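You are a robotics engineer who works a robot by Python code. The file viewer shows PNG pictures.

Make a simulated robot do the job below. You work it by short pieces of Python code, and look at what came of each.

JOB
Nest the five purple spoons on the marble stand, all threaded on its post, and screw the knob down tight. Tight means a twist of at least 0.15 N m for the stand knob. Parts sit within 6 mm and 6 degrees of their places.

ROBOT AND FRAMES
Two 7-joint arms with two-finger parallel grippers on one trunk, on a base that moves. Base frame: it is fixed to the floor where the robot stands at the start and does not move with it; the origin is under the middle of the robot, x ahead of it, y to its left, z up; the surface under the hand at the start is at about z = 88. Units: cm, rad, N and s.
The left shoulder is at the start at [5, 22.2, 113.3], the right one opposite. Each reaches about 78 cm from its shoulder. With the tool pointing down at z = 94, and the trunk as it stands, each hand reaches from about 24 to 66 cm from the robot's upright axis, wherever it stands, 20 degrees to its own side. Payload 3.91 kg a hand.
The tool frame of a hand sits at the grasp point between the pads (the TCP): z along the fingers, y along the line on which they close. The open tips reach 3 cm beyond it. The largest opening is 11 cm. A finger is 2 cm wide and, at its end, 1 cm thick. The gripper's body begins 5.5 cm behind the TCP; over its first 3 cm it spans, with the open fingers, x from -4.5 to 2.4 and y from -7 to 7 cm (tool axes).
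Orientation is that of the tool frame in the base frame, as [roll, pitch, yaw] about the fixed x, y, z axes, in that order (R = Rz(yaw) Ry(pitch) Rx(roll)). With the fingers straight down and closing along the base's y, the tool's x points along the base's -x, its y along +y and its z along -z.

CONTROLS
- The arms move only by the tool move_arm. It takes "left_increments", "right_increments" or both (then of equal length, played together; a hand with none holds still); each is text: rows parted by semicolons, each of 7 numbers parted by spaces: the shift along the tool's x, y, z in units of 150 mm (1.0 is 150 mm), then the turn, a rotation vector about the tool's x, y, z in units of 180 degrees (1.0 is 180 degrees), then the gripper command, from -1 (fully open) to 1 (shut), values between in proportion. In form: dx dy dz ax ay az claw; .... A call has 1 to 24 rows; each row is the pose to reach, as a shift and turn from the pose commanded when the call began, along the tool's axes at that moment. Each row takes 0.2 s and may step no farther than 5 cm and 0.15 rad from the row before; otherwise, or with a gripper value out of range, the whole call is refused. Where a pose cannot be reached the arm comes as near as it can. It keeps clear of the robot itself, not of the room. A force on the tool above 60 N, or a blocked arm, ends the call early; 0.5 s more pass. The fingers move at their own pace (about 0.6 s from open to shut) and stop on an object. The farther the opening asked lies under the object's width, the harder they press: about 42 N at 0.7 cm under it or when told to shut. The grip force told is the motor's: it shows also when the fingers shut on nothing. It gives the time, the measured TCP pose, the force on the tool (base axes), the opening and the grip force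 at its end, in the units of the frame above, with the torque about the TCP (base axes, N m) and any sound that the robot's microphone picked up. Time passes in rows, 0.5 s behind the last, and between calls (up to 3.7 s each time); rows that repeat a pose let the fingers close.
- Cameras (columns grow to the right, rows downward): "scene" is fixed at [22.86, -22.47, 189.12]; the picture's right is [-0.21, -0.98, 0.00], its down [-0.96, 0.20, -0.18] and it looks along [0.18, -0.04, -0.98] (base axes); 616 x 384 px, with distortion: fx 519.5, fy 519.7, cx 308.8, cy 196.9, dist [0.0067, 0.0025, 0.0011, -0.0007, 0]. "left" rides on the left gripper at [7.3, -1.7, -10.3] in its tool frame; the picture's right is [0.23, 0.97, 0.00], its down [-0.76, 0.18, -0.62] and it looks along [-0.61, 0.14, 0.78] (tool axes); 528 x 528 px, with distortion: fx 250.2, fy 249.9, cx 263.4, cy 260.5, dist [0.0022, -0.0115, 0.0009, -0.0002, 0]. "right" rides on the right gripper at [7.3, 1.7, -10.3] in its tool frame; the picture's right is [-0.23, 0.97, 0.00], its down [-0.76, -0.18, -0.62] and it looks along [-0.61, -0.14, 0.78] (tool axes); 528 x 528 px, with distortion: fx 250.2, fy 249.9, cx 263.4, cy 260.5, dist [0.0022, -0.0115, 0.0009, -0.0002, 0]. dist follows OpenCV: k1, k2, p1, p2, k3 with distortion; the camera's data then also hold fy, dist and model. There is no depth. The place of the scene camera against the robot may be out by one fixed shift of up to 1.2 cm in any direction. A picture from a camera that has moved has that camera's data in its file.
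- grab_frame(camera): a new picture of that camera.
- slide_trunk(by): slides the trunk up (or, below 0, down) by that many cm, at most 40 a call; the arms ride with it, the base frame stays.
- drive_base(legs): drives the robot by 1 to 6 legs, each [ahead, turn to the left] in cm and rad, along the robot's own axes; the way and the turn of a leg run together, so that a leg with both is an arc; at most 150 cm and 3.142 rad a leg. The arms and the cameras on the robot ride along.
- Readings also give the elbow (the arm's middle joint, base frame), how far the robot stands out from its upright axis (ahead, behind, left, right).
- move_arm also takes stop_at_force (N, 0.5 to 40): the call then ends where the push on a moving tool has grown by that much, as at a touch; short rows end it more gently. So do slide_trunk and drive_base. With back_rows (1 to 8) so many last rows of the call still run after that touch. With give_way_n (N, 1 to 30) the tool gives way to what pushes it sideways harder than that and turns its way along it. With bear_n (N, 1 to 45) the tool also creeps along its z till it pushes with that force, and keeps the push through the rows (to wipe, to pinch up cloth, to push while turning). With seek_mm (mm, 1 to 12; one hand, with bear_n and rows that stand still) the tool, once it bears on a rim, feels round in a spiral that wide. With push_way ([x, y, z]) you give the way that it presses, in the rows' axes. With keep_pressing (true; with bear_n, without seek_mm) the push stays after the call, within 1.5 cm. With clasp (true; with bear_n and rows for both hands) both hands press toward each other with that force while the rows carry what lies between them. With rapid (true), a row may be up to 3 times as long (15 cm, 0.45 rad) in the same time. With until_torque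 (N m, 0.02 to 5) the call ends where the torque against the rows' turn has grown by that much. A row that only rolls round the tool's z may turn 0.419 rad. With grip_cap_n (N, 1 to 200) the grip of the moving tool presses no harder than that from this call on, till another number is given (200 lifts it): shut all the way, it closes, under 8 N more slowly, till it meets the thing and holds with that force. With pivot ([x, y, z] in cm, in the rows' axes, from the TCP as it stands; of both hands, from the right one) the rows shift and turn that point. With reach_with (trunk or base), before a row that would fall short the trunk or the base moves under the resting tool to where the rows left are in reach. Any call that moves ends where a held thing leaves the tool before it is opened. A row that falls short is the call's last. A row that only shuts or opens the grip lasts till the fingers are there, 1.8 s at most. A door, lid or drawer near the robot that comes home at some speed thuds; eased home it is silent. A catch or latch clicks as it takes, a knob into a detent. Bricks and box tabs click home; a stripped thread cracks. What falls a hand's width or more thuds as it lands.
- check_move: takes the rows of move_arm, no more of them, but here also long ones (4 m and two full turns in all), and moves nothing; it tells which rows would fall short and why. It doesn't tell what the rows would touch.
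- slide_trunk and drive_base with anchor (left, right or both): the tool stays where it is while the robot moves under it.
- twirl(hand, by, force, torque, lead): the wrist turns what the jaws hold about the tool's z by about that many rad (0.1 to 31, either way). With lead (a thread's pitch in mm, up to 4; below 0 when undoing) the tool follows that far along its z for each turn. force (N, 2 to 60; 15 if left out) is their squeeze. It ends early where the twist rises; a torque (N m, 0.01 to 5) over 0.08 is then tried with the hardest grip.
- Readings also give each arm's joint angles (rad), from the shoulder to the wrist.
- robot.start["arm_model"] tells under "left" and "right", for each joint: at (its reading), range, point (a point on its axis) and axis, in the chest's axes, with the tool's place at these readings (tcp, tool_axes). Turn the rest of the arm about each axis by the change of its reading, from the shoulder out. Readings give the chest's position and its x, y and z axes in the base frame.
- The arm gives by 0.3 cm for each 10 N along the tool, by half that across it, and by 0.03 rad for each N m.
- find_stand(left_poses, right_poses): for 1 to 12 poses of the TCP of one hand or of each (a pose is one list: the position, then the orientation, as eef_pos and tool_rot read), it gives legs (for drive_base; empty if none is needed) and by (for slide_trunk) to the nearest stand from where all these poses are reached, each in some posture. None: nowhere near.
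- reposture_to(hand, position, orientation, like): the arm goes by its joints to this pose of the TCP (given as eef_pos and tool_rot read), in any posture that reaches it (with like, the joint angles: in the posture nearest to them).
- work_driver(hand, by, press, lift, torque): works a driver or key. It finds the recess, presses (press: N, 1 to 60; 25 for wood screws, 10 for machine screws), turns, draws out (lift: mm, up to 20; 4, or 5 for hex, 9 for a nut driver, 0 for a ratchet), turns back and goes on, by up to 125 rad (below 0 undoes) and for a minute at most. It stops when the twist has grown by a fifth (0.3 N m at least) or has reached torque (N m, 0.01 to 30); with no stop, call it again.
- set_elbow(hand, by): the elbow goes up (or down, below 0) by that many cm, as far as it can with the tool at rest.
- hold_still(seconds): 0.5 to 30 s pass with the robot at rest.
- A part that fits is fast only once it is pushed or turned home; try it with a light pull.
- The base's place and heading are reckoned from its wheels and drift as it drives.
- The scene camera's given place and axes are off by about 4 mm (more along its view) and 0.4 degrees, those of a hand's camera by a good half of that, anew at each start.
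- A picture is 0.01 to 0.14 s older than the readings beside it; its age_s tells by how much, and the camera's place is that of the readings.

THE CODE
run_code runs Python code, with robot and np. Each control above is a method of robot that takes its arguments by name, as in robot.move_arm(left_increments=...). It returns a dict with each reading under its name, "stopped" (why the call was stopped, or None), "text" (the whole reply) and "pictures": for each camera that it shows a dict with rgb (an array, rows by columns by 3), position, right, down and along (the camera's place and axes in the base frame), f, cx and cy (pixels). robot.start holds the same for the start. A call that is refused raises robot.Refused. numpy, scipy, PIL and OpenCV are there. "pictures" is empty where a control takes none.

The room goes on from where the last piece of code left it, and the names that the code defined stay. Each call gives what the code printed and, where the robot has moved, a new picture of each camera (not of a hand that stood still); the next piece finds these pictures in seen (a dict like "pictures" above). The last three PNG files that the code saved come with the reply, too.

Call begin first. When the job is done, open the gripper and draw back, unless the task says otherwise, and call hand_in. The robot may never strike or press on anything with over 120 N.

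Request:
begin()

```text
The code runs in /workdir/runs/start0.
clock: 0.0
left_eef_pos: [47.79, -2.47, 112.5]
left_tool_rot: [-3.141, -0.001, -3.139]
left_wrist_force: [0.3, -1.2, 0.0]
left_torque: [0.03, 0.0, 0.03]
left_grip_width: 10.97
left_grasp_force: 0.1
left_joint angles: [1.787, -0.002, -1.237, 1.054, 1.602, -1.963, 1.1]
left_elbow: [33.68, 20.22, 120.2]
right_eef_pos: [24.72, -36.3, 115.31]
right_tool_rot: [-3.14, 0.0, 3.141]
right_wrist_force: [-0.3, -0.7, 0.2]
right_torque: [0.0, -0.01, -0.02]
right_grip_width: 11.01
right_grasp_force: 0.1
right_joint angles: [0.518, 2.108, 0.002, 2.122, 2.281, -1.761, 0.478]
right_elbow: [-1.07, -47.71, 127.47]
trunk travel left (down, up): [-37.5, 10.7]
robot x, y, heading: [-0.12, -0.03, -0.004]
stands out: [52.4, 29.3, 29.3, 55.1]
chest position: [0.0, -0.02, 113.19]
chest axes: [[1.0, 0.0, 0.0], [0.0, 1.0, 0.0], [0.0, 0.0, 1.0]]
at 0 s; pictures: scene, right, left
```

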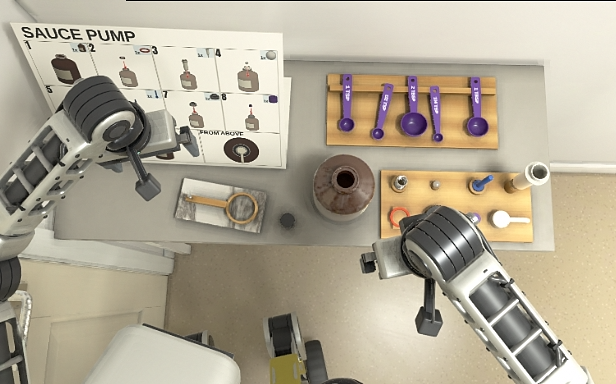

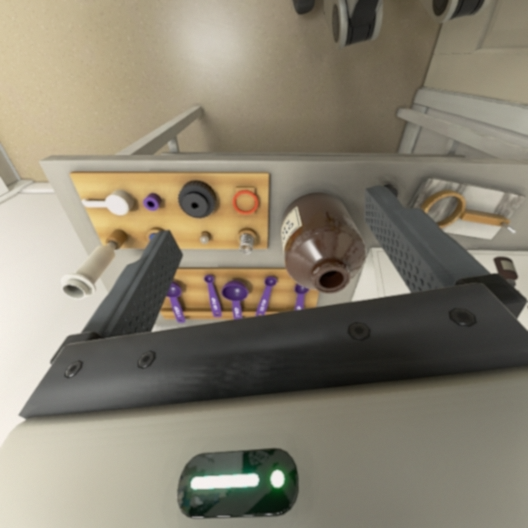

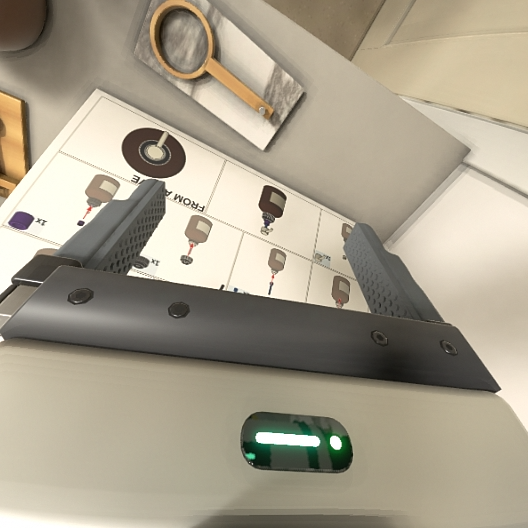

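```python
import numpy as np, cv2
from PIL import Image
print(robot.start.keys())
for k,v in robot.start.items():
    if k not in('pictures',): print(k, v if k!='text' else '')
P=robot.start['pictures']
for c in P: print(c,{k:v for k,v in P[c].items() if k!='rgb'})
def crop(img,x0,y0,x1,y1,s,name):
    im=Image.fromarray(img[y0:y1,x0:x1]).resize((int((x1-x0)*s),int((y1-y0)*s)),Image.BICUBIC); im.save(name)
crop(P['scene']['rgb'],160,140,330,260,6,'a.png')
crop(P['scene']['rgb'],315,55,515,165,6,'b.png')
crop(P['left']['rgb'],120,0,330,170,5,'c.png')
```

```text
dict_keys(['stopped', 'text', 'clock', 'left_eef_pos', 'left_tool_rot', 'left_wrist_force', 'left_torque', 'left_grip_width', 'left_grasp_force', 'left_joint angles', 'left_elbow', 'right_eef_pos', 'right_tool_rot', 'right_wrist_force', 'right_torque', 'right_grip_width', 'right_grasp_force', 'right_joint angles', 'right_elbow', 'trunk travel left (down, up)', 'robot x, y, heading', 'stands out', 'chest position', 'chest axes', 'pictures', 'arm_model'])
stopped None
text 
clock 0.0
left_eef_pos [47.79, -2.47, 112.5]
left_tool_rot [-3.141, -0.001, -3.139]
left_wrist_force [0.3, -1.2, 0.0]
left_torque [0.03, 0.0, 0.03]
left_grip_width 10.97
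left_grasp_force 0.1
left_joint angles [1.787, -0.002, -1.237, 1.054, 1.602, -1.963, 1.1]
left_elbow [33.68, 20.22, 120.2]
right_eef_pos [24.72, -36.3, 115.31]
right_tool_rot [-3.14, 0.0, 3.141]
right_wrist_force [-0.3, -0.7, 0.2]
right_torque [0.0, -0.01, -0.02]
right_grip_width 11.01
right_grasp_force 0.1
right_joint angles [0.518, 2.108, 0.002, 2.122, 2.281, -1.761, 0.478]
right_elbow [-1.07, -47.71, 127.47]
trunk travel left (down, up) [-37.5, 10.7]
robot x, y, heading [-0.12, -0.03, -0.004]
stands out [52.4, 29.3, 29.3, 55.1]
chest position [0.0, -0.02, 113.19]
chest axes [[1.0, 0.0, 0.0], [0.0, 1.0, 0.0], [0.0, 0.0, 1.0]]
arm_model {'left': {'at': [1.78739, -0.00122, -1.23796, 1.05383, 1.60256, -1.96402, 1.09991], 'range': [[-1.15192, 2.96706], [-0.40143, 2.56563], [-2.56563, 2.56563], [0.03491, 2.51327], [-2.86234, 2.86234], [-2.00713, 2.00713], [-3.00197, 3.00197]], 'point': [[5.0, 15.78, 0.0], [5.0, 22.22, 0.0], [13.72, 22.21, 1.92], [33.92, 20.3, 7.03], [39.57, 13.65, 10.63], [47.8, -2.45, 18.14], [47.8, -2.45, 12.64]], 'axis': [[0.0, -1.0, 0.0], [-0.2149, 0.0, 0.9766], [-0.9766, 0.0013, -0.2149], [0.2027, -0.3268, -0.9231], [-0.4206, 0.8222, -0.3834], [-0.8903, -0.4554, 0.0], [-0.0001, 0.0003, 1.0]], 'slides': [False, False, False, False, False, False, False], 'tcp': [47.81, -2.46, -0.86], 'tool_axes': [[-1.0, -0.0019, -0.0001], [-0.0019, 1.0, -0.0003], [0.0001, -0.0003, -1.0]]}, 'right': {'at': [0.51906, 2.10906, 0.00157, 2.12284, 2.28045, -1.76156, 0.47735], 'range': [[-1.15192, 2.96706], [-0.40143, 2.56563], [-2.56563, 2.56563], [0.03491, 2.51327], [-2.86234, 2.86234], [-2.00713, 2.00713], [-3.00197, 3.00197]], 'point': [[5.0, -15.78, 0.0], [5.0, -22.22, 0.0], [2.73, -29.89, 3.97], [-0.83, -47.77, 14.24], [7.68, -45.08, 17.27], [24.76, -36.25, 20.99], [24.76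, -36.25, 15.49]], 'axis': [[0.0, -1.0, 0.0], [-0.8683, 0.0, -0.4961], [-0.2543, -0.8586, 0.4451], [-0.4274, 0.5127, 0.7447], [0.8721, 0.451, 0.19], [0.4593, -0.8883, 0.0002], [0.0005, 0.0, -1.0]], 'slides': [False, False, False, False, False, False, False], 'tcp': [24.77, -36.25, 1.99], 'tool_axes': [[-1.0, 0.0001, -0.0005], [0.0001, 1.0, 0.0], [0.0005, 0.0, -1.0]]}}
scene {'position': array([ 22.86, -22.47, 189.12]), 'right': array([-0.2065, -0.9784,  0.    ]), 'down': array([-0.9625,  0.2032, -0.1796]), 'along': array([ 0.1757, -0.0371, -0.9837]), 'f': 519.5, 'cx': 308.8, 'cy': 196.9, 'fy': 519.7, 'dist': array([ 0.0067,  0.0025,  0.0011, -0.0007,  0.    ]), 'model': 'radial', 'age_s': 0.074}
right {'position': array([ 17.49, -34.61, 125.51]), 'right': array([0.226 , 0.9741, 0.0016]), 'down': array([ 0.7605, -0.1775,  0.6246]), 'along': array([ 0.6087, -0.1399, -0.781 ]), 'f': 250.2, 'cx': 263.4, 'cy': 260.5, 'fy': 249.9, 'dist': array([ 0.0022, -0.0115,  0.0009, -0.0002,  0.    ]), 'model': 'radial', 'age_s': 0.041}
left {'position': array([ 40.47,  -4.16, 122.51]), 'right': array([-0.2303,  0.9731,  0.001 ]), 'down': array([0.7624, 0.1798, 0.6217]), 'along': array([ 0.6048,  0.1439, -0.7832]), 'f': 250.2, 'cx': 263.4, 'cy': 260.5, 'fy': 249.9, 'dist': array([ 0.0022, -0.0115,  0.0009, -0.0002,  0.    ]), 'model': 'radial', 'age_s': 0.035}
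at 0 s; pictures: a.png, b.png, c.png
```

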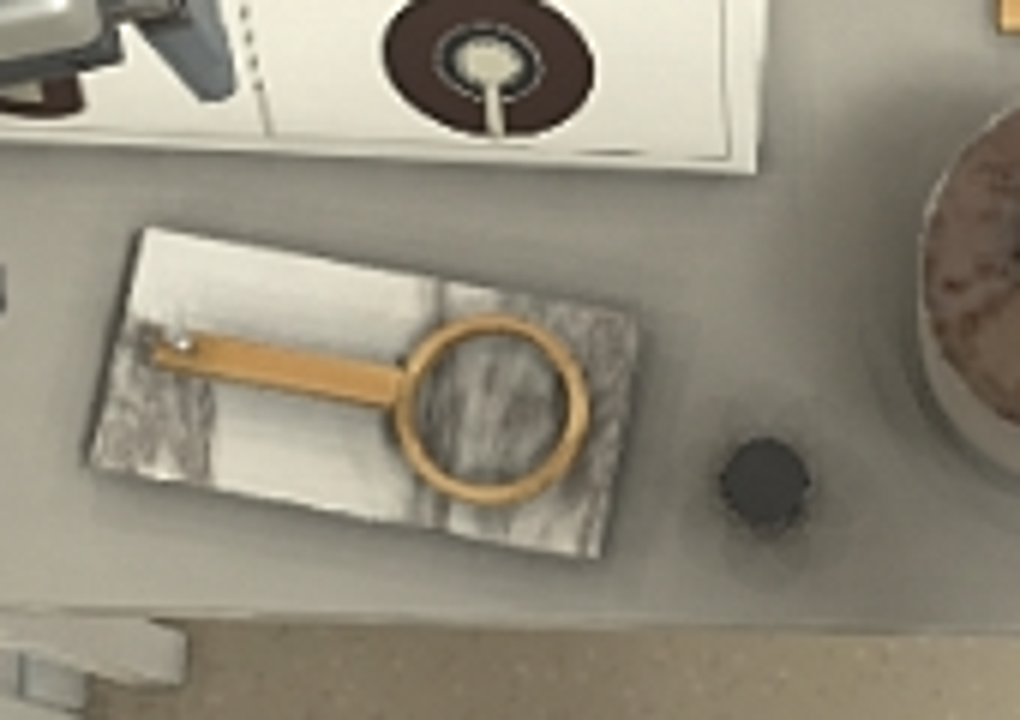

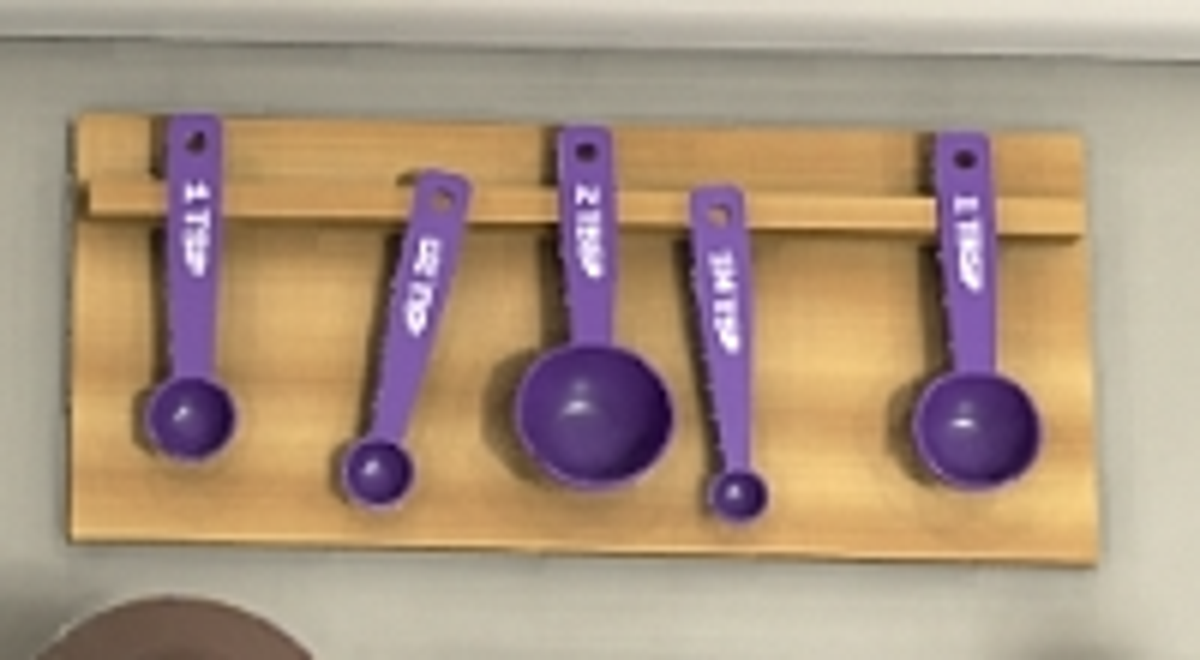

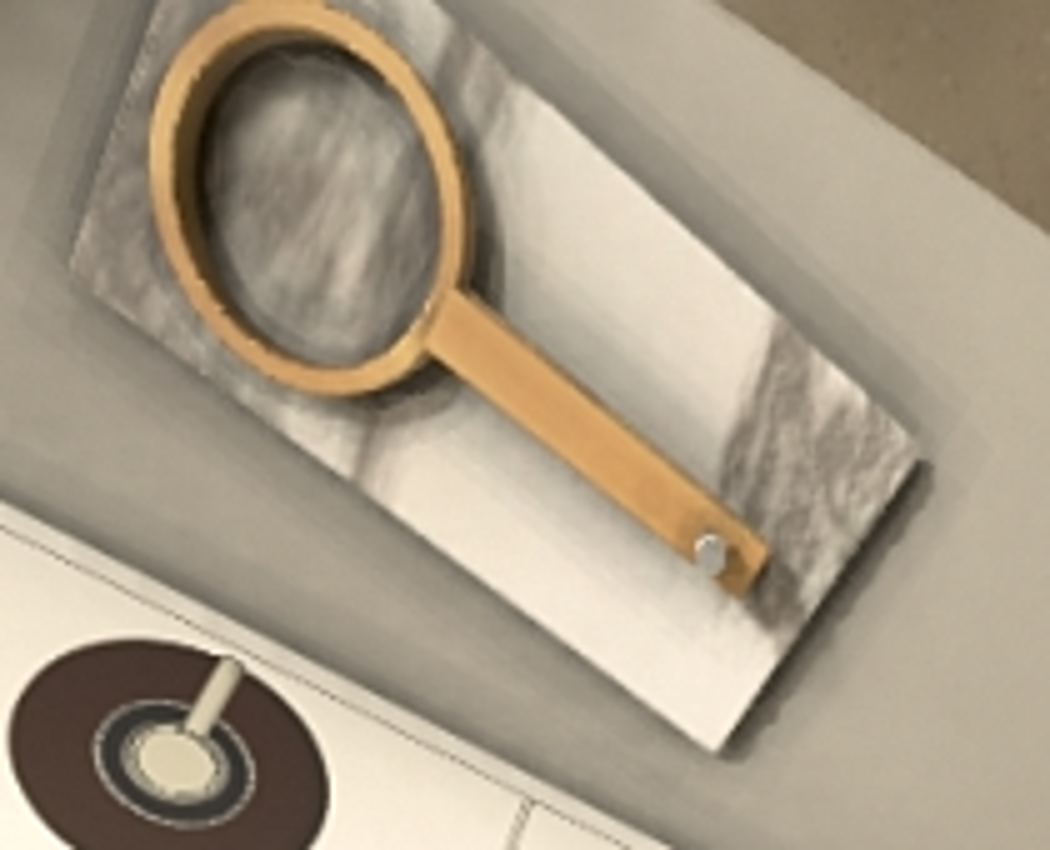

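```python
from scipy.spatial.transform import Rotation as Rot
def K(p): return np.array([[p['f'],0,p['cx']],[0,p.get('fy',p['f']),p['cy']],[0,0,1.]])
def Rc(p):
    M=np.array([p['right'],p['down'],p['along']],float).T
    U,_,Vt=np.linalg.svd(M); return U@Vt
def ray(p,u,v):
    n=cv2.undistortPoints(np.array([[[u,v]]],float),K(p),np.array(p['dist'],float))[0,0]
    d=Rc(p)@np.array([n[0],n[1],1.]); return np.array(p['position'],float),d/np.linalg.norm(d)
def atz(p,u,v,z):
    o,d=ray(p,u,v); return o+d*(z-o[2])/d[2]
def proj(p,X):
    X=np.atleast_2d(np.array(X,float)); Xc=(X-np.array(p['position']))@Rc(p)
    uv,_=cv2.projectPoints(Xc,np.zeros(3),np.zeros(3),K(p),np.array(p['dist'],float)); return uv[:,0,:]
def tri(obs):
    A=np.zeros((3,3));b=np.zeros(3);rs=[]
    for p,u,v in obs:
        o,d=ray(p,u,v); M=np.eye(3)-np.outer(d,d); A+=M;b+=M@o;rs.append((o,M))
    X=np.linalg.solve(A,b); return X,[round(float(np.linalg.norm(M@(X-o))),3) for o,M in rs]
np.set_printoptions(precision=3,suppress=True,linewidth=160)
S0=P['scene'];L0=P['left'];R0=P['right']
print('post top',tri([(S0,160+180/6,140+340/6),(L0,120+710/5,553/5)]))
print('ring c',tri([(S0,160+492/6,140+408/6),(L0,120+310/5,190/5)]))
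print('base corner',tri([(S0,160+147/6,140+228/6),(L0,120+718/5,752/5)]))
print('base corner',tri([(S0,160+90/6,140+465/6),(L0,120+918/5,455/5)]))
for n,(u,v) in dict(knob=(160+765/6,140+480/6),bottle=(343,187),tableNL=(55,238),tableNR=(553,250),tableFR=(545,65)).items(): print(n,atz(S0,u,v,88))
for n,(u,v) in dict(h1=(195,140),b1=(192,418),h2=(443,198),b2=(378,472),h3=(586,151),b3=(595,416),h4=(719,213),b4=(738,494),h5=(964,158),b5=(977,430)).items(): print(n,atz(S0,315+u/6,55+v/6,91))
print('bottle top',tri([(S0,346,178),(R0,331,277)]))
print('pump top',tri([(S0,538,172),(R0,75,287)]))
print('big bowl',tri([(S0,414,124),(R0,235,290)]))
crop(P['right']['rgb'],40,140,380,330,3,'a.png')
crop(P['scene']['rgb'],0,0,308,200,4,'b.png')
```

```text
post top (array([44.951, -3.527, 90.244]), [0.419, 0.419])
ring c (array([ 40.796, -12.809,  89.111]), [0.524, 0.524])
base corner (array([51.092, -1.67 , 81.885]), [0.305, 0.305])
base corner (array([42.016,  0.464, 88.734]), [0.412, 0.412])
knob [ 37.279 -21.242  88.   ]
bottle [ 41.475 -33.341  88.   ]
tableNL [43.194 23.686 88.   ]
tableNR [ 20.917 -70.499  88.   ]
tableFR [ 58.024 -79.961  88.   ]
h1 [ 62.413 -38.75   91.   ]
b1 [ 52.985 -36.524  91.   ]
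h2 [ 58.712 -46.377  91.   ]
b2 [ 49.93  -42.078  91.   ]
h3 [ 59.34  -51.434  91.   ]
b3 [ 50.321 -49.492  91.   ]
h4 [ 56.306 -55.232  91.   ]
b4 [ 46.775 -53.421  91.   ]
h5 [ 56.497 -63.707  91.   ]
b5 [ 47.271 -61.637  91.   ]
bottle top (array([ 39.884, -31.871, 102.889]), [0.745, 0.745])
pump top (array([ 34.955, -65.412, 101.073]), [0.365, 0.365])
big bowl (array([ 50.516, -48.729,  90.828]), [0.777, 0.777])
at 0 s; pictures: a.png, b.png
```

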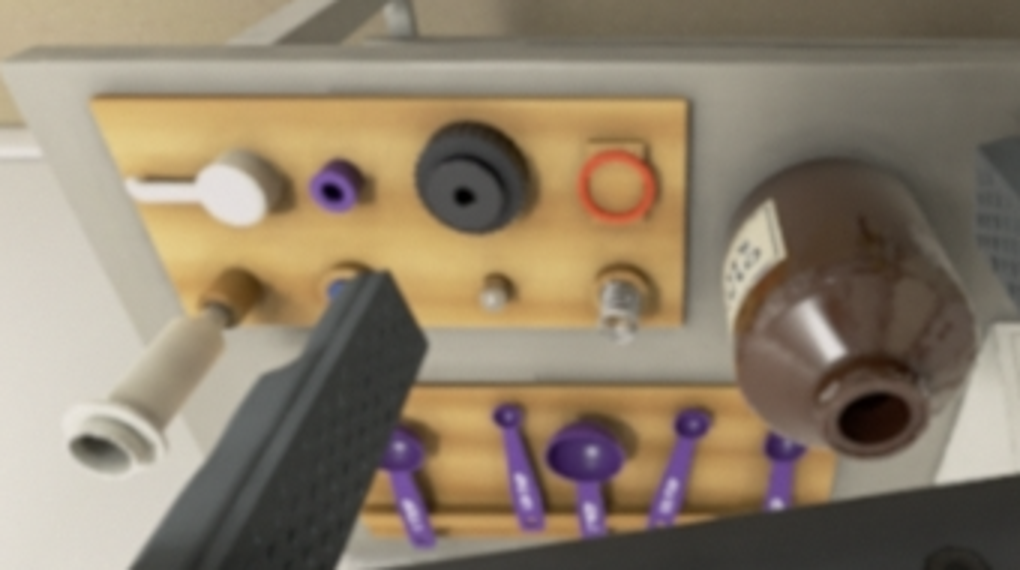

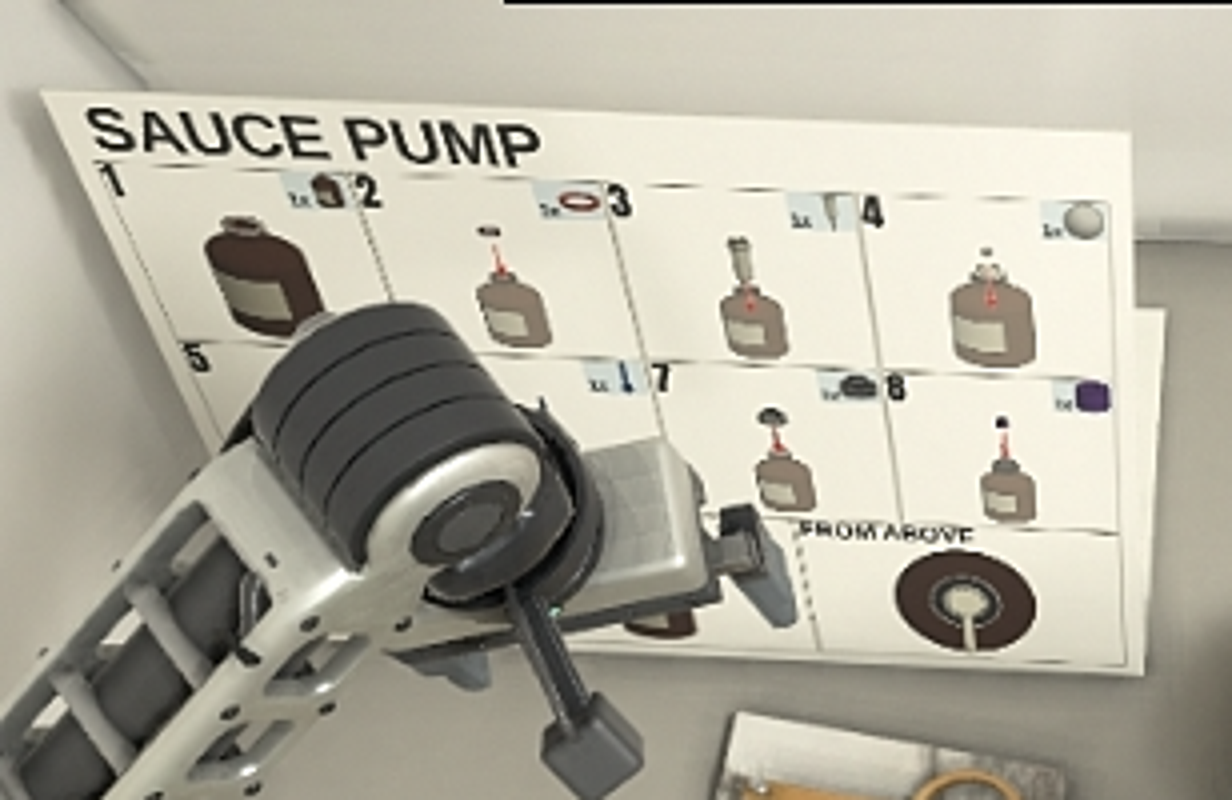

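```python
for n,(u,v,z) in dict(wallfloor1=(172,262,0),wallfloor2=(163,325,0),wheel=(282,318,10),wheel2=(315,345,10),backwall=(600,172,0),tabFR=(545,65,88),tabF=(300,60,88),chest=(230,355,120),chest2=(150,325,120),sheetBR=(286,168,88.5),sheetBL=(150,163,88.5)).items(): print(n,atz(S0,u,v,z))
print('tab corner L cam',atz(L0,470,149,88), atz(L0,400,95,88),atz(L0,385,252,88), 'sheet corner',atz(L0,97,89,88.5))
crop(S0['rgb'],0,180,400,384,3,'a.png')
def pose(h,yawdeg,pos):  # tool down, tool x heading
    return list(pos)+[np.pi,0,np.radians(yawdeg)]
ps=[pose('r',167,(52.5,-62.7,93.5)),pose('r',167,(52.5,-62.7,110)),pose('r',167,(58,-37.7,93.5)),pose('r',167,(58,-37.7,110)),pose('r',246,(43,-7,94)),pose('r',246,(43,-7,110)),pose('r',200,(37,-21,92))]
r=robot.find_stand(right_poses=ps); print(r['text'])
ps=[pose('r',-13,(52.5,-62.7,93.5)),pose('r',-13,(52.5,-62.7,110)),pose('r',-13,(58,-37.7,93.5)),pose('r',-13,(58,-37.7,110)),pose('r',66,(43,-7,94)),pose('r',66,(43,-7,110)),pose('r',200,(37,-21,92))]
r=robot.find_stand(right_poses=ps); print(r['text'])
```

```text
wallfloor1 [43.478 23.689  0.   ]
wallfloor2 [22.29  30.305  0.   ]
wheel [ 16.283 -11.89   10.   ]
wheel2 [  5.44  -20.912  10.   ]
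backwall [  43.507 -137.823    0.   ]
tabFR [ 58.024 -79.961  88.   ]
tabF [ 69.602 -30.473  88.   ]
chest [ 17.187 -10.975 120.   ]
chest2 [ 23.001  -1.542 120.   ]
sheetBR [ 47.486 -23.034  88.5  ]
sheetBL [54.081  3.241 88.5  ]
tab corner L cam [42.722 24.204 88.   ] [39.597 11.943 88.   ] [60.501 22.061 88.   ] sheet corner [ 46.93  -21.895  88.5  ]
legs: [[0.0, -1.107], [16.77, 0.0], [0.0, 1.107]]
by: 10.0
legs: [[0.0, -1.107], [16.77, 0.0], [0.0, 1.107]]
by: 10.0
at 0 s; pictures: scene, a.png
```

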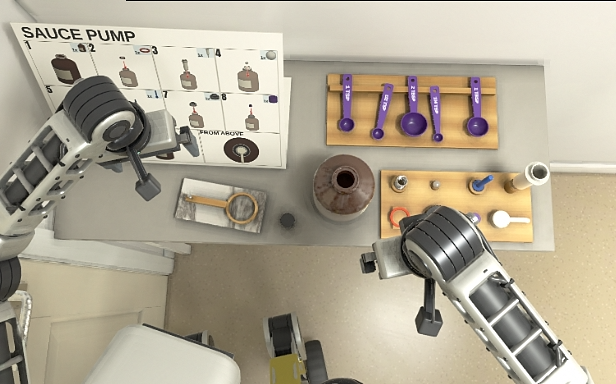

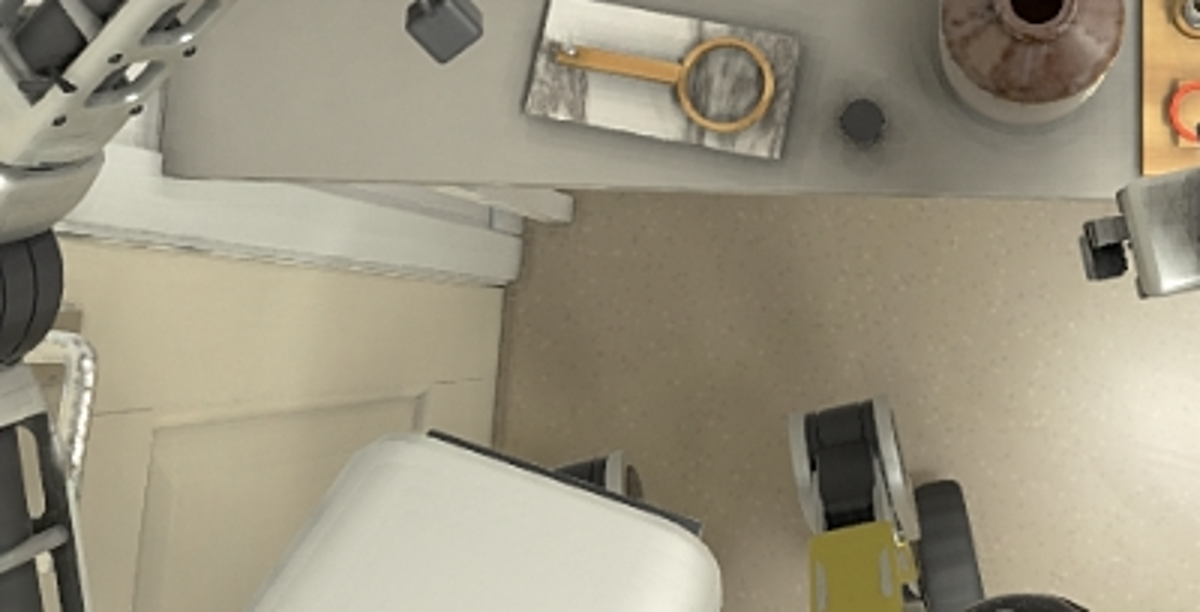

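```python
from scipy.optimize import least_squares
AM=robot.start['arm_model']
def fk(h,q,full=False):
    m=AM[h]; R=np.eye(3); t=np.zeros(3); pts=[]
    for i in range(7):
        a=np.array(m['axis'][i]);a=a/np.linalg.norm(a);p=np.array(m['point'][i])
        pts.append(R@p+t)
        Ri=Rot.from_rotvec(a*(q[i]-m['at'][i])).as_matrix()
        t=R@(p-Ri@p)+t; R=R@Ri
    T=R@np.array(m['tcp'])+t; Rt=R@np.array(m['tool_axes']).T
    return (T,Rt,np.array(pts)) if full else (T,Rt)
def Rdown(yawdeg): return Rot.from_euler('xyz',[np.pi,0,np.radians(yawdeg)]).as_matrix()
def ik_all(h,pos,R,base=(0,0,0),cz=113.19,n=12,seed=0,margin=0.05):
    Rb=Rot.from_euler('z',base[2]).as_matrix(); p=Rb.T@(np.array(pos)-np.array([base[0],base[1],cz])); Rl=Rb.T@R
    rg=np.array(AM[h]['range']); lo=rg[:,0]+margin; hi=rg[:,1]-margin; rng=np.random.default_rng(seed); out=[]
    def res(q):
        T,Rt=fk(h,q); return np.r_[(T-p),20*Rot.from_matrix(Rt.T@Rl).as_rotvec()]
    for k in range(n):
        q0=np.clip(np.array(AM[h]['at'])+rng.normal(0,.5,7),lo+.01,hi-.01); q0[6]=rng.uniform(-2.8,2.8)
        s=least_squares(res,q0,bounds=(lo,hi),max_nfev=40)
        if s.cost<1e-3:
            e=Rb@fk(h,s.x,True)[2][3]+np.array([base[0],base[1],cz]); out.append((s.x,e))
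    return out
import time
t=time.time()
for base,cz in [((8,-18,0),120),((8,-20,-0.21),120)]:
  print(base,cz)
  for nm,pos,yaw in [('s5',(52.5,-62.7,93.5),-13),('s1',(58,-37.7,93.5),-13),('st',(43,-7,94),66),('s5',(52.5,-62.7,93.5),167),('s1',(58,-37.7,93.5),167),('st',(43,-7,94),246)]:
    o=ik_all('right',pos,Rdown(yaw),base,cz,n=6)
    print(nm,yaw,len(o))
    for q,e in o[:4]: print('    ',q.round(2),e.round(0))
print(time.time()-t)
```

```text
(8, -18, 0) 120
s5 -13 0
s1 -13 1
     [ 1.11  0.62 -1.12  1.49  1.19 -1.7  -2.15] [ 36. -56. 110.]
st 66 0
s5 167 3
     [ 0.62  1.01 -0.42  1.47  1.08 -1.78  0.37] [ 24. -65. 108.]
     [ 0.73  1.1  -0.64  1.47  1.21 -1.68  0.41] [ 24. -66. 110.]
     [-1.09  2.05  0.62  1.47  1.87 -1.09  0.43] [ 27. -66. 125.]
s1 167 4
     [ 0.96  0.54 -0.86  1.49  1.01 -1.84  0.91] [ 35. -54. 106.]
     [ 1.04  0.59 -1.01  1.49  1.12 -1.76  0.96] [ 36. -55. 108.]
     [ 1.17  0.64 -1.22  1.49  1.25 -1.65  1.01] [ 36. -57. 111.]
     [ 1.13  0.63 -1.15  1.49  1.21 -1.68  1.  ] [ 36. -56. 110.]
st 246 3
     [ 1.3  -0.08 -1.53  1.51  1.29 -1.62  0.43] [ 41. -36. 112.]
     [ 1.1  -0.11 -1.32  1.51  1.07 -1.81  0.35] [ 39. -35. 107.]
     [ 1.3  -0.08 -1.53  1.51  1.3  -1.62  0.43] [ 41. -36. 112.]
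(8, -20, -0.21) 120
s5 -13 0
s1 -13 1
     [ 1.27  0.26 -1.31  1.2   1.23 -1.62 -2.23] [ 34. -54. 112.]
st 66 0
s5 167 1
     [ 1.12  0.8  -1.08  1.3   1.23 -1.64  0.43] [ 24. -67. 111.]
s1 167 2
     [ 1.15  0.22 -1.11  1.2   1.05 -1.73  0.86] [ 34. -53. 109.]
     [ 1.47  0.28 -1.67  1.2   1.53 -1.42  0.95] [ 35. -55. 117.]
st 246 0
8.671427488327026
at 0 s; pictures: none, as the robot has not moved
```

```python
ST={'last':robot.start,'claw':{'left':-1.0,'right':-1.0}}
def upd(r):
    if 'right_eef_pos' in r: ST['last']=r
    return r
def cur(h,r=None):
    r=r or ST['last']; return np.array(r[h+'_eef_pos'],float),Rot.from_euler('xyz',r[h+'_tool_rot']).as_matrix()
def claw(w): return float(np.clip(1-2*w/11.0,-1,1))
def show(r,h):
    print(h,'pos',r[h+'_eef_pos'],'rot',r[h+'_tool_rot'],'F',r[h+'_wrist_force'],'T',r[h+'_torque'],'w',r[h+'_grip_width'],'gf',r[h+'_grasp_force'],'\n   q',r[h+'_joint angles'],'elb',r[h+'_elbow'],'chest z',r['chest position'][2],'stopped',r['stopped'])
def fmt(rows): return '; '.join(' '.join('%.5f'%x for x in row) for row in rows)
def rows_to(h,pos=None,R=None,c=None,step=3.0,astep=0.12,hold=0,n=None):
    p0,R0_=cur(h); pos=p0 if pos is None else np.array(pos,float); R=R0_ if R is None else R
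    d=R0_.T@(pos-p0); rv=Rot.from_matrix(R0_.T@R).as_rotvec(); c=ST['claw'][h] if c is None else c
    n=n or max(1,int(np.ceil(np.linalg.norm(d)/step)),int(np.ceil(np.linalg.norm(rv)/astep)))
    rows=[list(d*k/n/15)+list(rv*k/n/np.pi)+[c] for k in range(1,n+1)]
    return rows+[rows[-1]]*hold
def go(h,pos=None,R=None,c=None,step=3.0,astep=0.12,hold=0,quiet=False,**kw):
    p0,R0_=cur(h); pos=p0 if pos is None else np.array(pos,float); R=R0_ if R is None else R
    if c is not None: ST['claw'][h]=c
    while True:
        rows=rows_to(h,pos,R,c,step,astep,hold); last=len(rows)<=24
        r=upd(robot.move_arm(**{h+'_increments':fmt(rows[:24])},**kw))
        if last or r['stopped']: break
        if len(rows)-hold<=24: break
    if not quiet or r['stopped']: show(r,h)
    extra=[l for l in r['text'].split('\n') if not any(l.startswith(k) for k in ('clock','left_','right_','trunk travel','robot x','stands out','chest '))]
    if extra: print('   >>',extra)
    return r
def rel(h,d,**kw): return go(h,cur(h)[0]+np.array(d,float),**kw)
def chk(h,pos,R):
    r=robot.check_move(**{h+'_increments':fmt(rows_to(h,pos,R,step=8,astep=0.3))}); print(r['text'])
r=upd(robot.slide_trunk(by=7)); print(r['text'])
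r=go('right',R=Rdown(180-110))
```

```text
clock: 1.4
left_eef_pos: [47.88, -2.49, 119.41]
left_tool_rot: [-3.141, -0.001, -3.137]
left_wrist_force: [0.0, 0.1, 0.0]
left_torque: [0.01, 0.01, 0.05]
left_grip_width: 10.97
left_grasp_force: 0.1
left_joint angles: [1.785, 0.0, -1.237, 1.056, 1.6, -1.963, 1.101]
left_elbow: [33.79, 20.32, 127.44]
right_eef_pos: [24.68, -36.3, 122.23]
right_tool_rot: [-3.14, 0.0, 3.141]
right_wrist_force: [-0.3, -1.3, 0.3]
right_torque: [-0.01, -0.01, 0.02]
right_grip_width: 11.01
right_grasp_force: 0.1
right_joint angles: [0.52, 2.108, -0.002, 2.126, 2.279, -1.759, 0.478]
right_elbow: [-0.82, -47.89, 134.33]
trunk travel left (down, up): [-44.5, 3.7]
robot x, y, heading: [-0.12, -0.03, -0.004]
stands out: [52.4, 29.3, 29.3, 55.1]
chest position: [-0.02, 0.0, 120.33]
chest axes: [[1.0, 0.0, -0.0001], [0.0, 1.0, 0.0001], [0.0001, -0.0001, 1.0]]
right pos [24.66, -36.34, 122.26] rot [-3.138, 0.001, 1.22] F [-0.2, -0.3, -1.1] T [0.02, 0.01, -0.01] w 11.01 gf 0.0 
   q [0.499, 2.309, -0.106, 2.122, 2.374, -1.611, 2.253] elb [-2.72, -44.47, 139.07] chest z 120.37 stopped None
   >> ["right joints allow a turn about the tool's z of: [0.873, -5.585]"]
at 5 s; pictures: scene, right, left
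```

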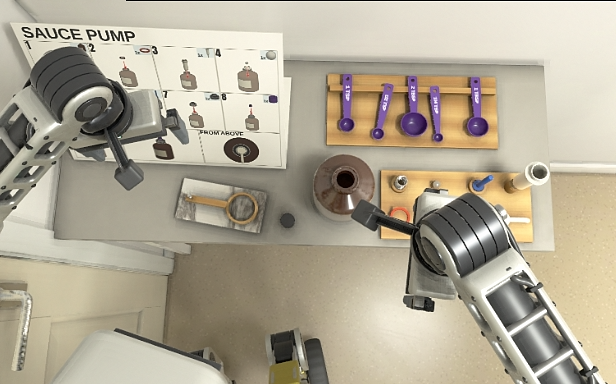

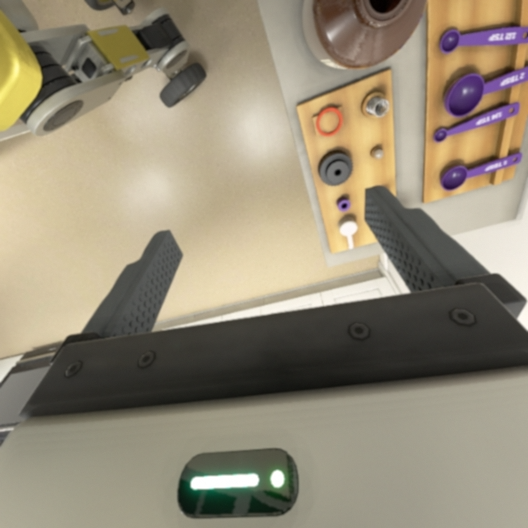

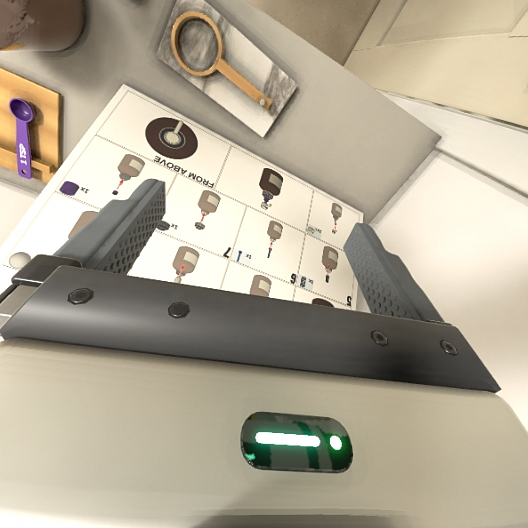

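```python
r=go('right',R=Rdown(180),quiet=True)
r=upd(robot.drive_base(legs=[[0,-1.0],[12,0],[0,1.0]])); print(r['text'])
```

```text
>> ["right joints allow a turn about the tool's z of: [2.793, -3.665]"]
clock: 15.4
left_eef_pos: [54.2, -13.35, 119.4]
left_tool_rot: [3.141, 0.0, 3.122]
left_wrist_force: [-0.6, -0.5, -0.3]
left_torque: [0.03, 0.0, -0.01]
left_grip_width: 10.97
left_grasp_force: 0.0
left_joint angles: [1.784, -0.002, -1.236, 1.054, 1.599, -1.965, 1.1]
left_elbow: [40.79, 9.56, 127.25]
right_eef_pos: [30.4, -46.67, 122.29]
right_tool_rot: [3.138, 0.003, 3.128]
right_wrist_force: [-0.4, -0.3, -0.4]
right_torque: [-0.03, -0.01, 0.0]
right_grip_width: 11.01
right_grasp_force: 0.1
right_joint angles: [0.529, 2.089, 0.002, 2.126, 2.274, -1.772, 0.482]
right_elbow: [4.51, -57.93, 133.98]
trunk travel left (down, up): [-44.5, 3.7]
robot x, y, heading: [6.54, -9.64, -0.023]
stands out: [52.4, 29.3, 29.3, 55.4]
chest position: [6.46, -9.87, 120.35]
chest axes: [[0.9998, -0.0209, -0.0001], [0.0209, 0.9998, -0.0001], [0.0001, 0.0001, 1.0]]
at 15 s; pictures: scene, right, left
```

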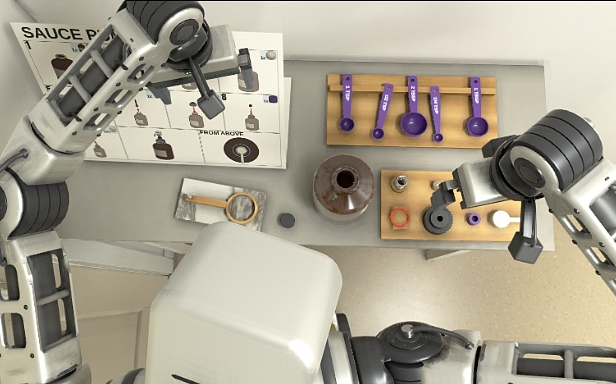

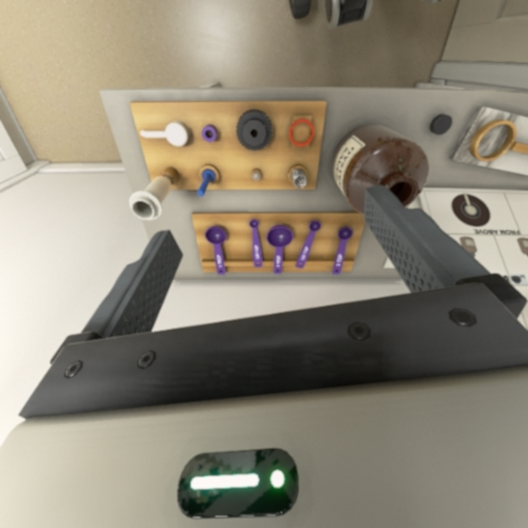

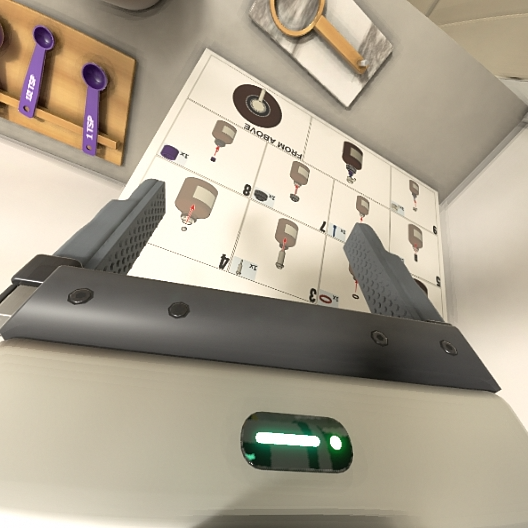

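```python
L1=seen['left'];R1=seen['right'];S1=seen['scene']
for n,(u,v,z) in dict(door1=(168.3,276,0),door2=(165,326.7,0),frame=(173.3,273,0),leg=(190.7,249,0),tabNL=(55,239,88)).items(): print(n,atz(S0,u,v,z))
for n,(u,v,z) in dict(tabNL=(528,84,88),tabFL=(441,203,88),sheetBR=(208,48,88.5),sheetBL=(438,190,88.5)).items(): print(n,atz(L1,u,v,z))
print('sheet TL',atz(S0,10,23,105),atz(S0,10,23,110),'TR',atz(S0,283,33,105),atz(S0,283,33,110))
print('panel5 pic',tri([(S1,100,150),(L1,414,188)]),'pic4',tri([(S0,247,78),(L1,196,200)]),'pic 3',tri([(S0,189,81),(L1,287,228)]))
crop(L1['rgb'],230,0,420,120,5,'a.png')
crop(L1['rgb'],0,0,160,180,5,'b.png')
```

```text
door1 [38.814 25.783  0.   ]
door2 [21.566 29.706  0.   ]
frame [39.496 23.857  0.   ]
leg [46.702 16.312  0.   ]
tabNL [43.    23.709 88.   ]
tabNL [40.845 21.221 88.   ]
tabFL [59.579 20.382 88.   ]
sheetBR [ 46.887 -22.161  88.5  ]
sheetBL [57.395 17.905 88.5  ]
sheet TL [ 78.904  19.014 105.   ] [ 75.573  16.548 110.   ] TR [ 67.284 -27.249 105.   ] [ 64.644 -26.965 110.   ]
panel5 pic (array([57.221, 11.217, 92.173]), [0.249, 0.249]) pic4 (array([ 60.299, -19.631, 104.32 ]), [0.372, 0.372]) pic 3 (array([ 63.252,  -8.795, 101.359]), [0.495, 0.495])
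at 15 s; pictures: a.png, b.png
```

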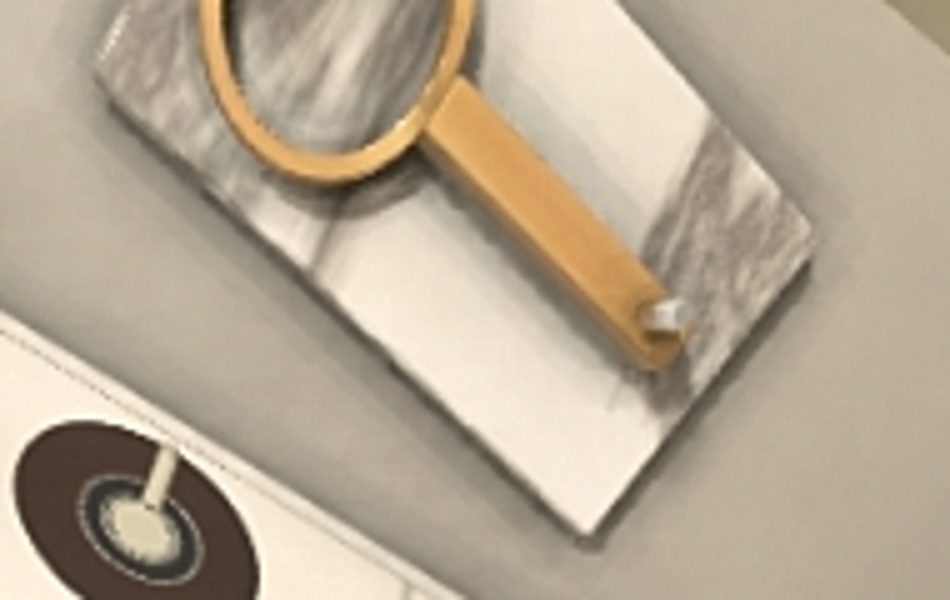

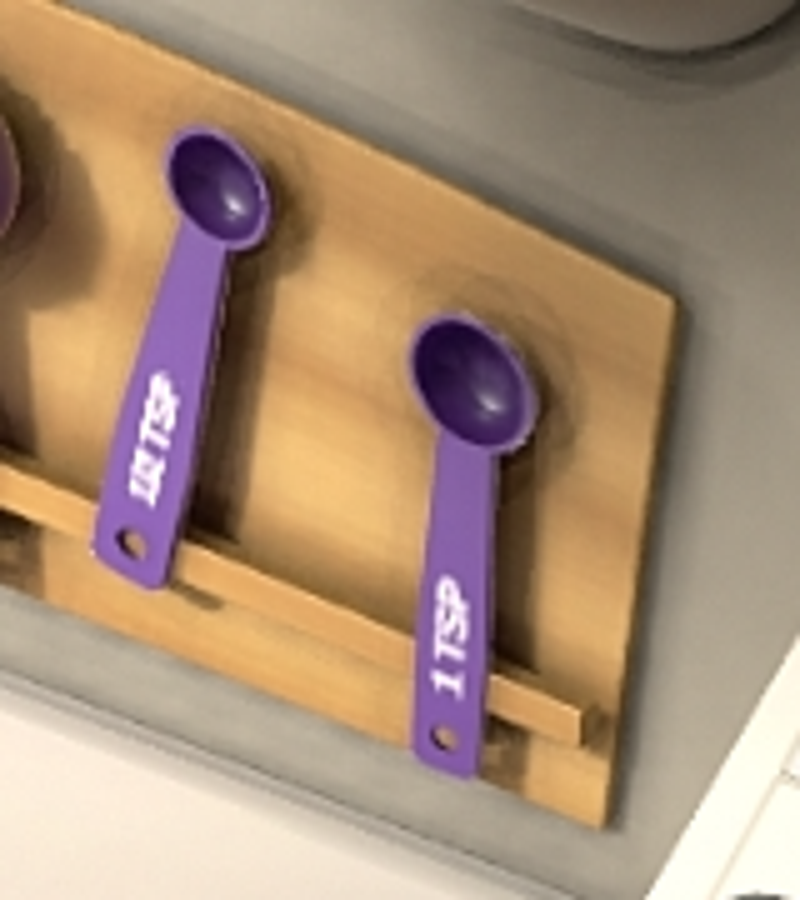

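```python
CAM={'left':np.array([7.3,-1.7,-10.3]),'right':np.array([7.3,1.7,-10.3])}
def camaxes(h):
    p=P[h]; _,R=cur(h,robot.start); return R.T@Rc(p)
CR={h:camaxes(h) for h in CAM}
def world(h,q,base,cz):
    Rb=Rot.from_euler('z',base[2]).as_matrix(); o=np.array([base[0],base[1],cz]); T,R,pts=fk(h,q,True)
    return Rb@T+o,Rb@R,pts@Rb.T+o
def spheres(h,q,base,cz):
    T,R,pts=world(h,q,base,cz); S=[]
    for a in np.linspace(0,1,5): S.append((pts[1]*(1-a)+pts[3]*a,6.5))
    for a in np.linspace(.25,1,4): S.append((pts[3]*(1-a)+pts[5]*a,5.5))
    S+= [(T+R@np.array([0,0,-13]),5),(T+R@np.array([-1,3.5,-8]),4),(T+R@np.array([-1,-3.5,-8]),4),(T+R@(CAM[h]+[.5,0,-1]),2.5),(T+R@np.array([0,0,2]),1.5),(T+R@np.array([0,0,-2]),2)]
    return np.array([s[0] for s in S]),np.array([s[1] for s in S])
ux=np.array([np.cos(-.225),np.sin(-.225),0]);uy=np.array([-ux[1],ux[0],0])
def envclear(C,r):
    wall=(np.array([39.5,23.5,0])-C)@uy-r
    back=(np.array([69.6,-30.5,0])-C)@ux-r
    s=(C-np.array([46.9,-22.2,0]))@ux; sheet=np.where(s>-3,((C[:,2]-88.5)-1.15*s)/1.52-r,99)
    onT=(C-np.array([43,23.7,0]))@ux>-r; tab=np.where(onT,C[:,2]-89.5-r,99)
    bot=np.hypot(np.maximum(np.linalg.norm(C[:,:2]-[40.3,-32.3],axis=1)-5.7,0),np.maximum(C[:,2]-103.5,0))-r
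    hd=np.linalg.norm(C-np.c_[np.clip(C[:,0],17,32),23+0*C[:,0],102+0*C[:,0]],axis=1)-r-3
    return dict(wall=wall.min(),back=back.min(),sheet=sheet.min(),tab=tab.min(),bot=bot.min(),hd=hd.min())
post=np.array([44.5,-3.7,93.]); ax=np.array([.41,.91,0])
RC=np.array([post-4*ax+[0,0,z]+np.array([ax[1],-ax[0],0])*y for z in (9,14,20,26,32) for y in (-3,3)]+[post-4*ax+[0,0,3]]); RR=np.array([5.5]*10+[2.5])
def search(base,cz,n=40,seed=0):
    rg=np.array(AM['left']['range']); lo=rg[:,0]+.12; hi=rg[:,1]-.12; rng=np.random.default_rng(seed); out=[]
    def parts(q):
        T,R,pts=world('left',q,base,cz); c=T+R@CAM['left']; v=(R@CR['left']).T@(post-c); d=np.linalg.norm(v)
        u=263+250*v[0]/max(v[2],1);w=260+250*v[1]/max(v[2],1); el=np.degrees(np.arcsin((c-post)[2]/d)); az=np.degrees(np.arctan2((c-post)[1],(c-post)[0]))
        C,r=spheres('left',q,base,cz); e=envclear(C[2:],r[2:]); rc=(np.linalg.norm(C[:,None]-RC[None],axis=2)-r[:,None]-RR[None]).min()
        body=np.min(np.linalg.norm(C[5:,:2]-np.array(base[:2])-[3,0],axis=1)-r[5:]-15)
        return d,u,w,el,az,e,rc,body,v
    def res(q):
        d,u,w,el,az,e,rc,body,v=parts(q); hp=lambda x:max(x,0)
        return [0.15*hp(d-17),hp(15-d),hp(abs(u-263)-70)/10,hp(abs(w-150)-70)/10,hp(abs(el-42)-10)/3,hp(abs(az-130)-45)/5,hp(3-rc),hp(2-body),hp(8-v[2])]+[hp(3.5-x) for x in e.values()]
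    for k in range(n):
        q0=np.clip(np.array(AM['left']['at'])+rng.normal(0,.7,7),lo+.01,hi-.01);q0[6]=rng.uniform(-2.5,2.5)
        s=least_squares(res,q0,bounds=(lo,hi),max_nfev=40)
        out.append((s.cost,s.x,parts(s.x)))
    out.sort(key=lambda o:o[0])
    for c,q,pp in out[:6]:
        T,R,pts=world('left',q,base,cz); print('%.2f'%c,q.round(2),'d,u,v,el,az',np.round(pp[:5]),{k:round(v,1) for k,v in pp[5].items()},'rc %.1f body %.1f'%pp[6:8],'\n     tcp',T.round(1),'z',R[:,2].round(2),'x',R[:,0].round(2),'elb',pts[3].round(0))
    return out
t=time.time();o1=search((6.5,-9.8,-.021),120.35,n=24);print(time.time()-t)
```

```text
21.82 [ 1.9   0.24 -2.45  1.32  2.58 -1.41 -0.23] d,u,v,el,az [ 19. 186. 228.  55.  66.] {'wall': np.float64(-0.9), 'back': np.float64(12.1), 'sheet': np.float64(2.5), 'tab': np.float64(4.1), 'bot': np.float64(23.6), 'hd': np.float64(14.3)} rc 0.5 body 22.0 
     tcp [48.7  2.1 96.7] z [-0.55 -0.01 -0.84] x [-0.57  0.73  0.37] elb [ 40.  18. 128.]
21.82 [ 1.9   0.24 -2.45  1.33  2.57 -1.4  -0.23] d,u,v,el,az [ 19. 185. 228.  55.  66.] {'wall': np.float64(-0.9), 'back': np.float64(12.3), 'sheet': np.float64(2.6), 'tab': np.float64(4.0), 'bot': np.float64(23.6), 'hd': np.float64(14.3)} rc 0.4 body 22.0 
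     tcp [48.7  2.1 96.7] z [-0.54 -0.   -0.84] x [-0.57  0.74  0.36] elb [ 40.  18. 128.]
21.85 [ 1.89  0.24 -2.45  1.31  2.59 -1.43 -0.2 ] d,u,v,el,az [ 19. 186. 228.  55.  66.] {'wall': np.float64(-0.9), 'back': np.float64(12.0), 'sheet': np.float64(2.6), 'tab': np.float64(4.2), 'bot': np.float64(23.8), 'hd': np.float64(14.2)} rc 0.6 body 22.2 
     tcp [48.6  2.2 96.8] z [-0.56 -0.01 -0.83] x [-0.59  0.71  0.39] elb [ 40.  18. 128.]
21.91 [ 1.89  0.24 -2.45  1.3   2.6  -1.44 -0.19] d,u,v,el,az [ 19. 186. 228.  55.  65.] {'wall': np.float64(-0.9), 'back': np.float64(11.8), 'sheet': np.float64(2.6), 'tab': np.float64(4.3), 'bot': np.float64(23.8), 'hd': np.float64(14.1)} rc 0.7 body 22.2 
     tcp [48.5  2.3 96.9] z [-0.57 -0.01 -0.82] x [-0.59  0.7   0.4 ] elb [ 40.  18. 128.]
25.40 [ 2.19  0.27 -2.45  1.51  2.7  -1.52 -1.11] d,u,v,el,az [ 27. 331. 228.  58.  63.] {'wall': np.float64(-1.0), 'back': np.float64(14.9), 'sheet': np.float64(11.1), 'tab': np.float64(14.5), 'bot': np.float64(26.0), 'hd': np.float64(17.7)} rc 0.9 body 19.5 
     tcp [ 45.3   1.8 107.2] z [-0.56  0.02 -0.83] x [ 0.18  0.98 -0.09] elb [ 37.  18. 136.]
26.63 [ 1.73  0.18 -1.2   2.24  1.93 -1.89  1.1 ] d,u,v,el,az [ 38. 347. 203.  55. 179.] {'wall': np.float64(1.1), 'back': np.float64(31.5), 'sheet': np.float64(99.0), 'tab': np.float64(28.3), 'bot': np.float64(21.4), 'hd': np.float64(13.4)} rc -0.7 body -2.6 
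     tcp [ 29.   -7.7 113.5] z [ 0.07  0.08 -0.99] x [-0.51  0.86  0.03] elb [ 41.  15. 126.]
5.199683904647827
at 15 s; pictures: none, as the robot has not moved
```

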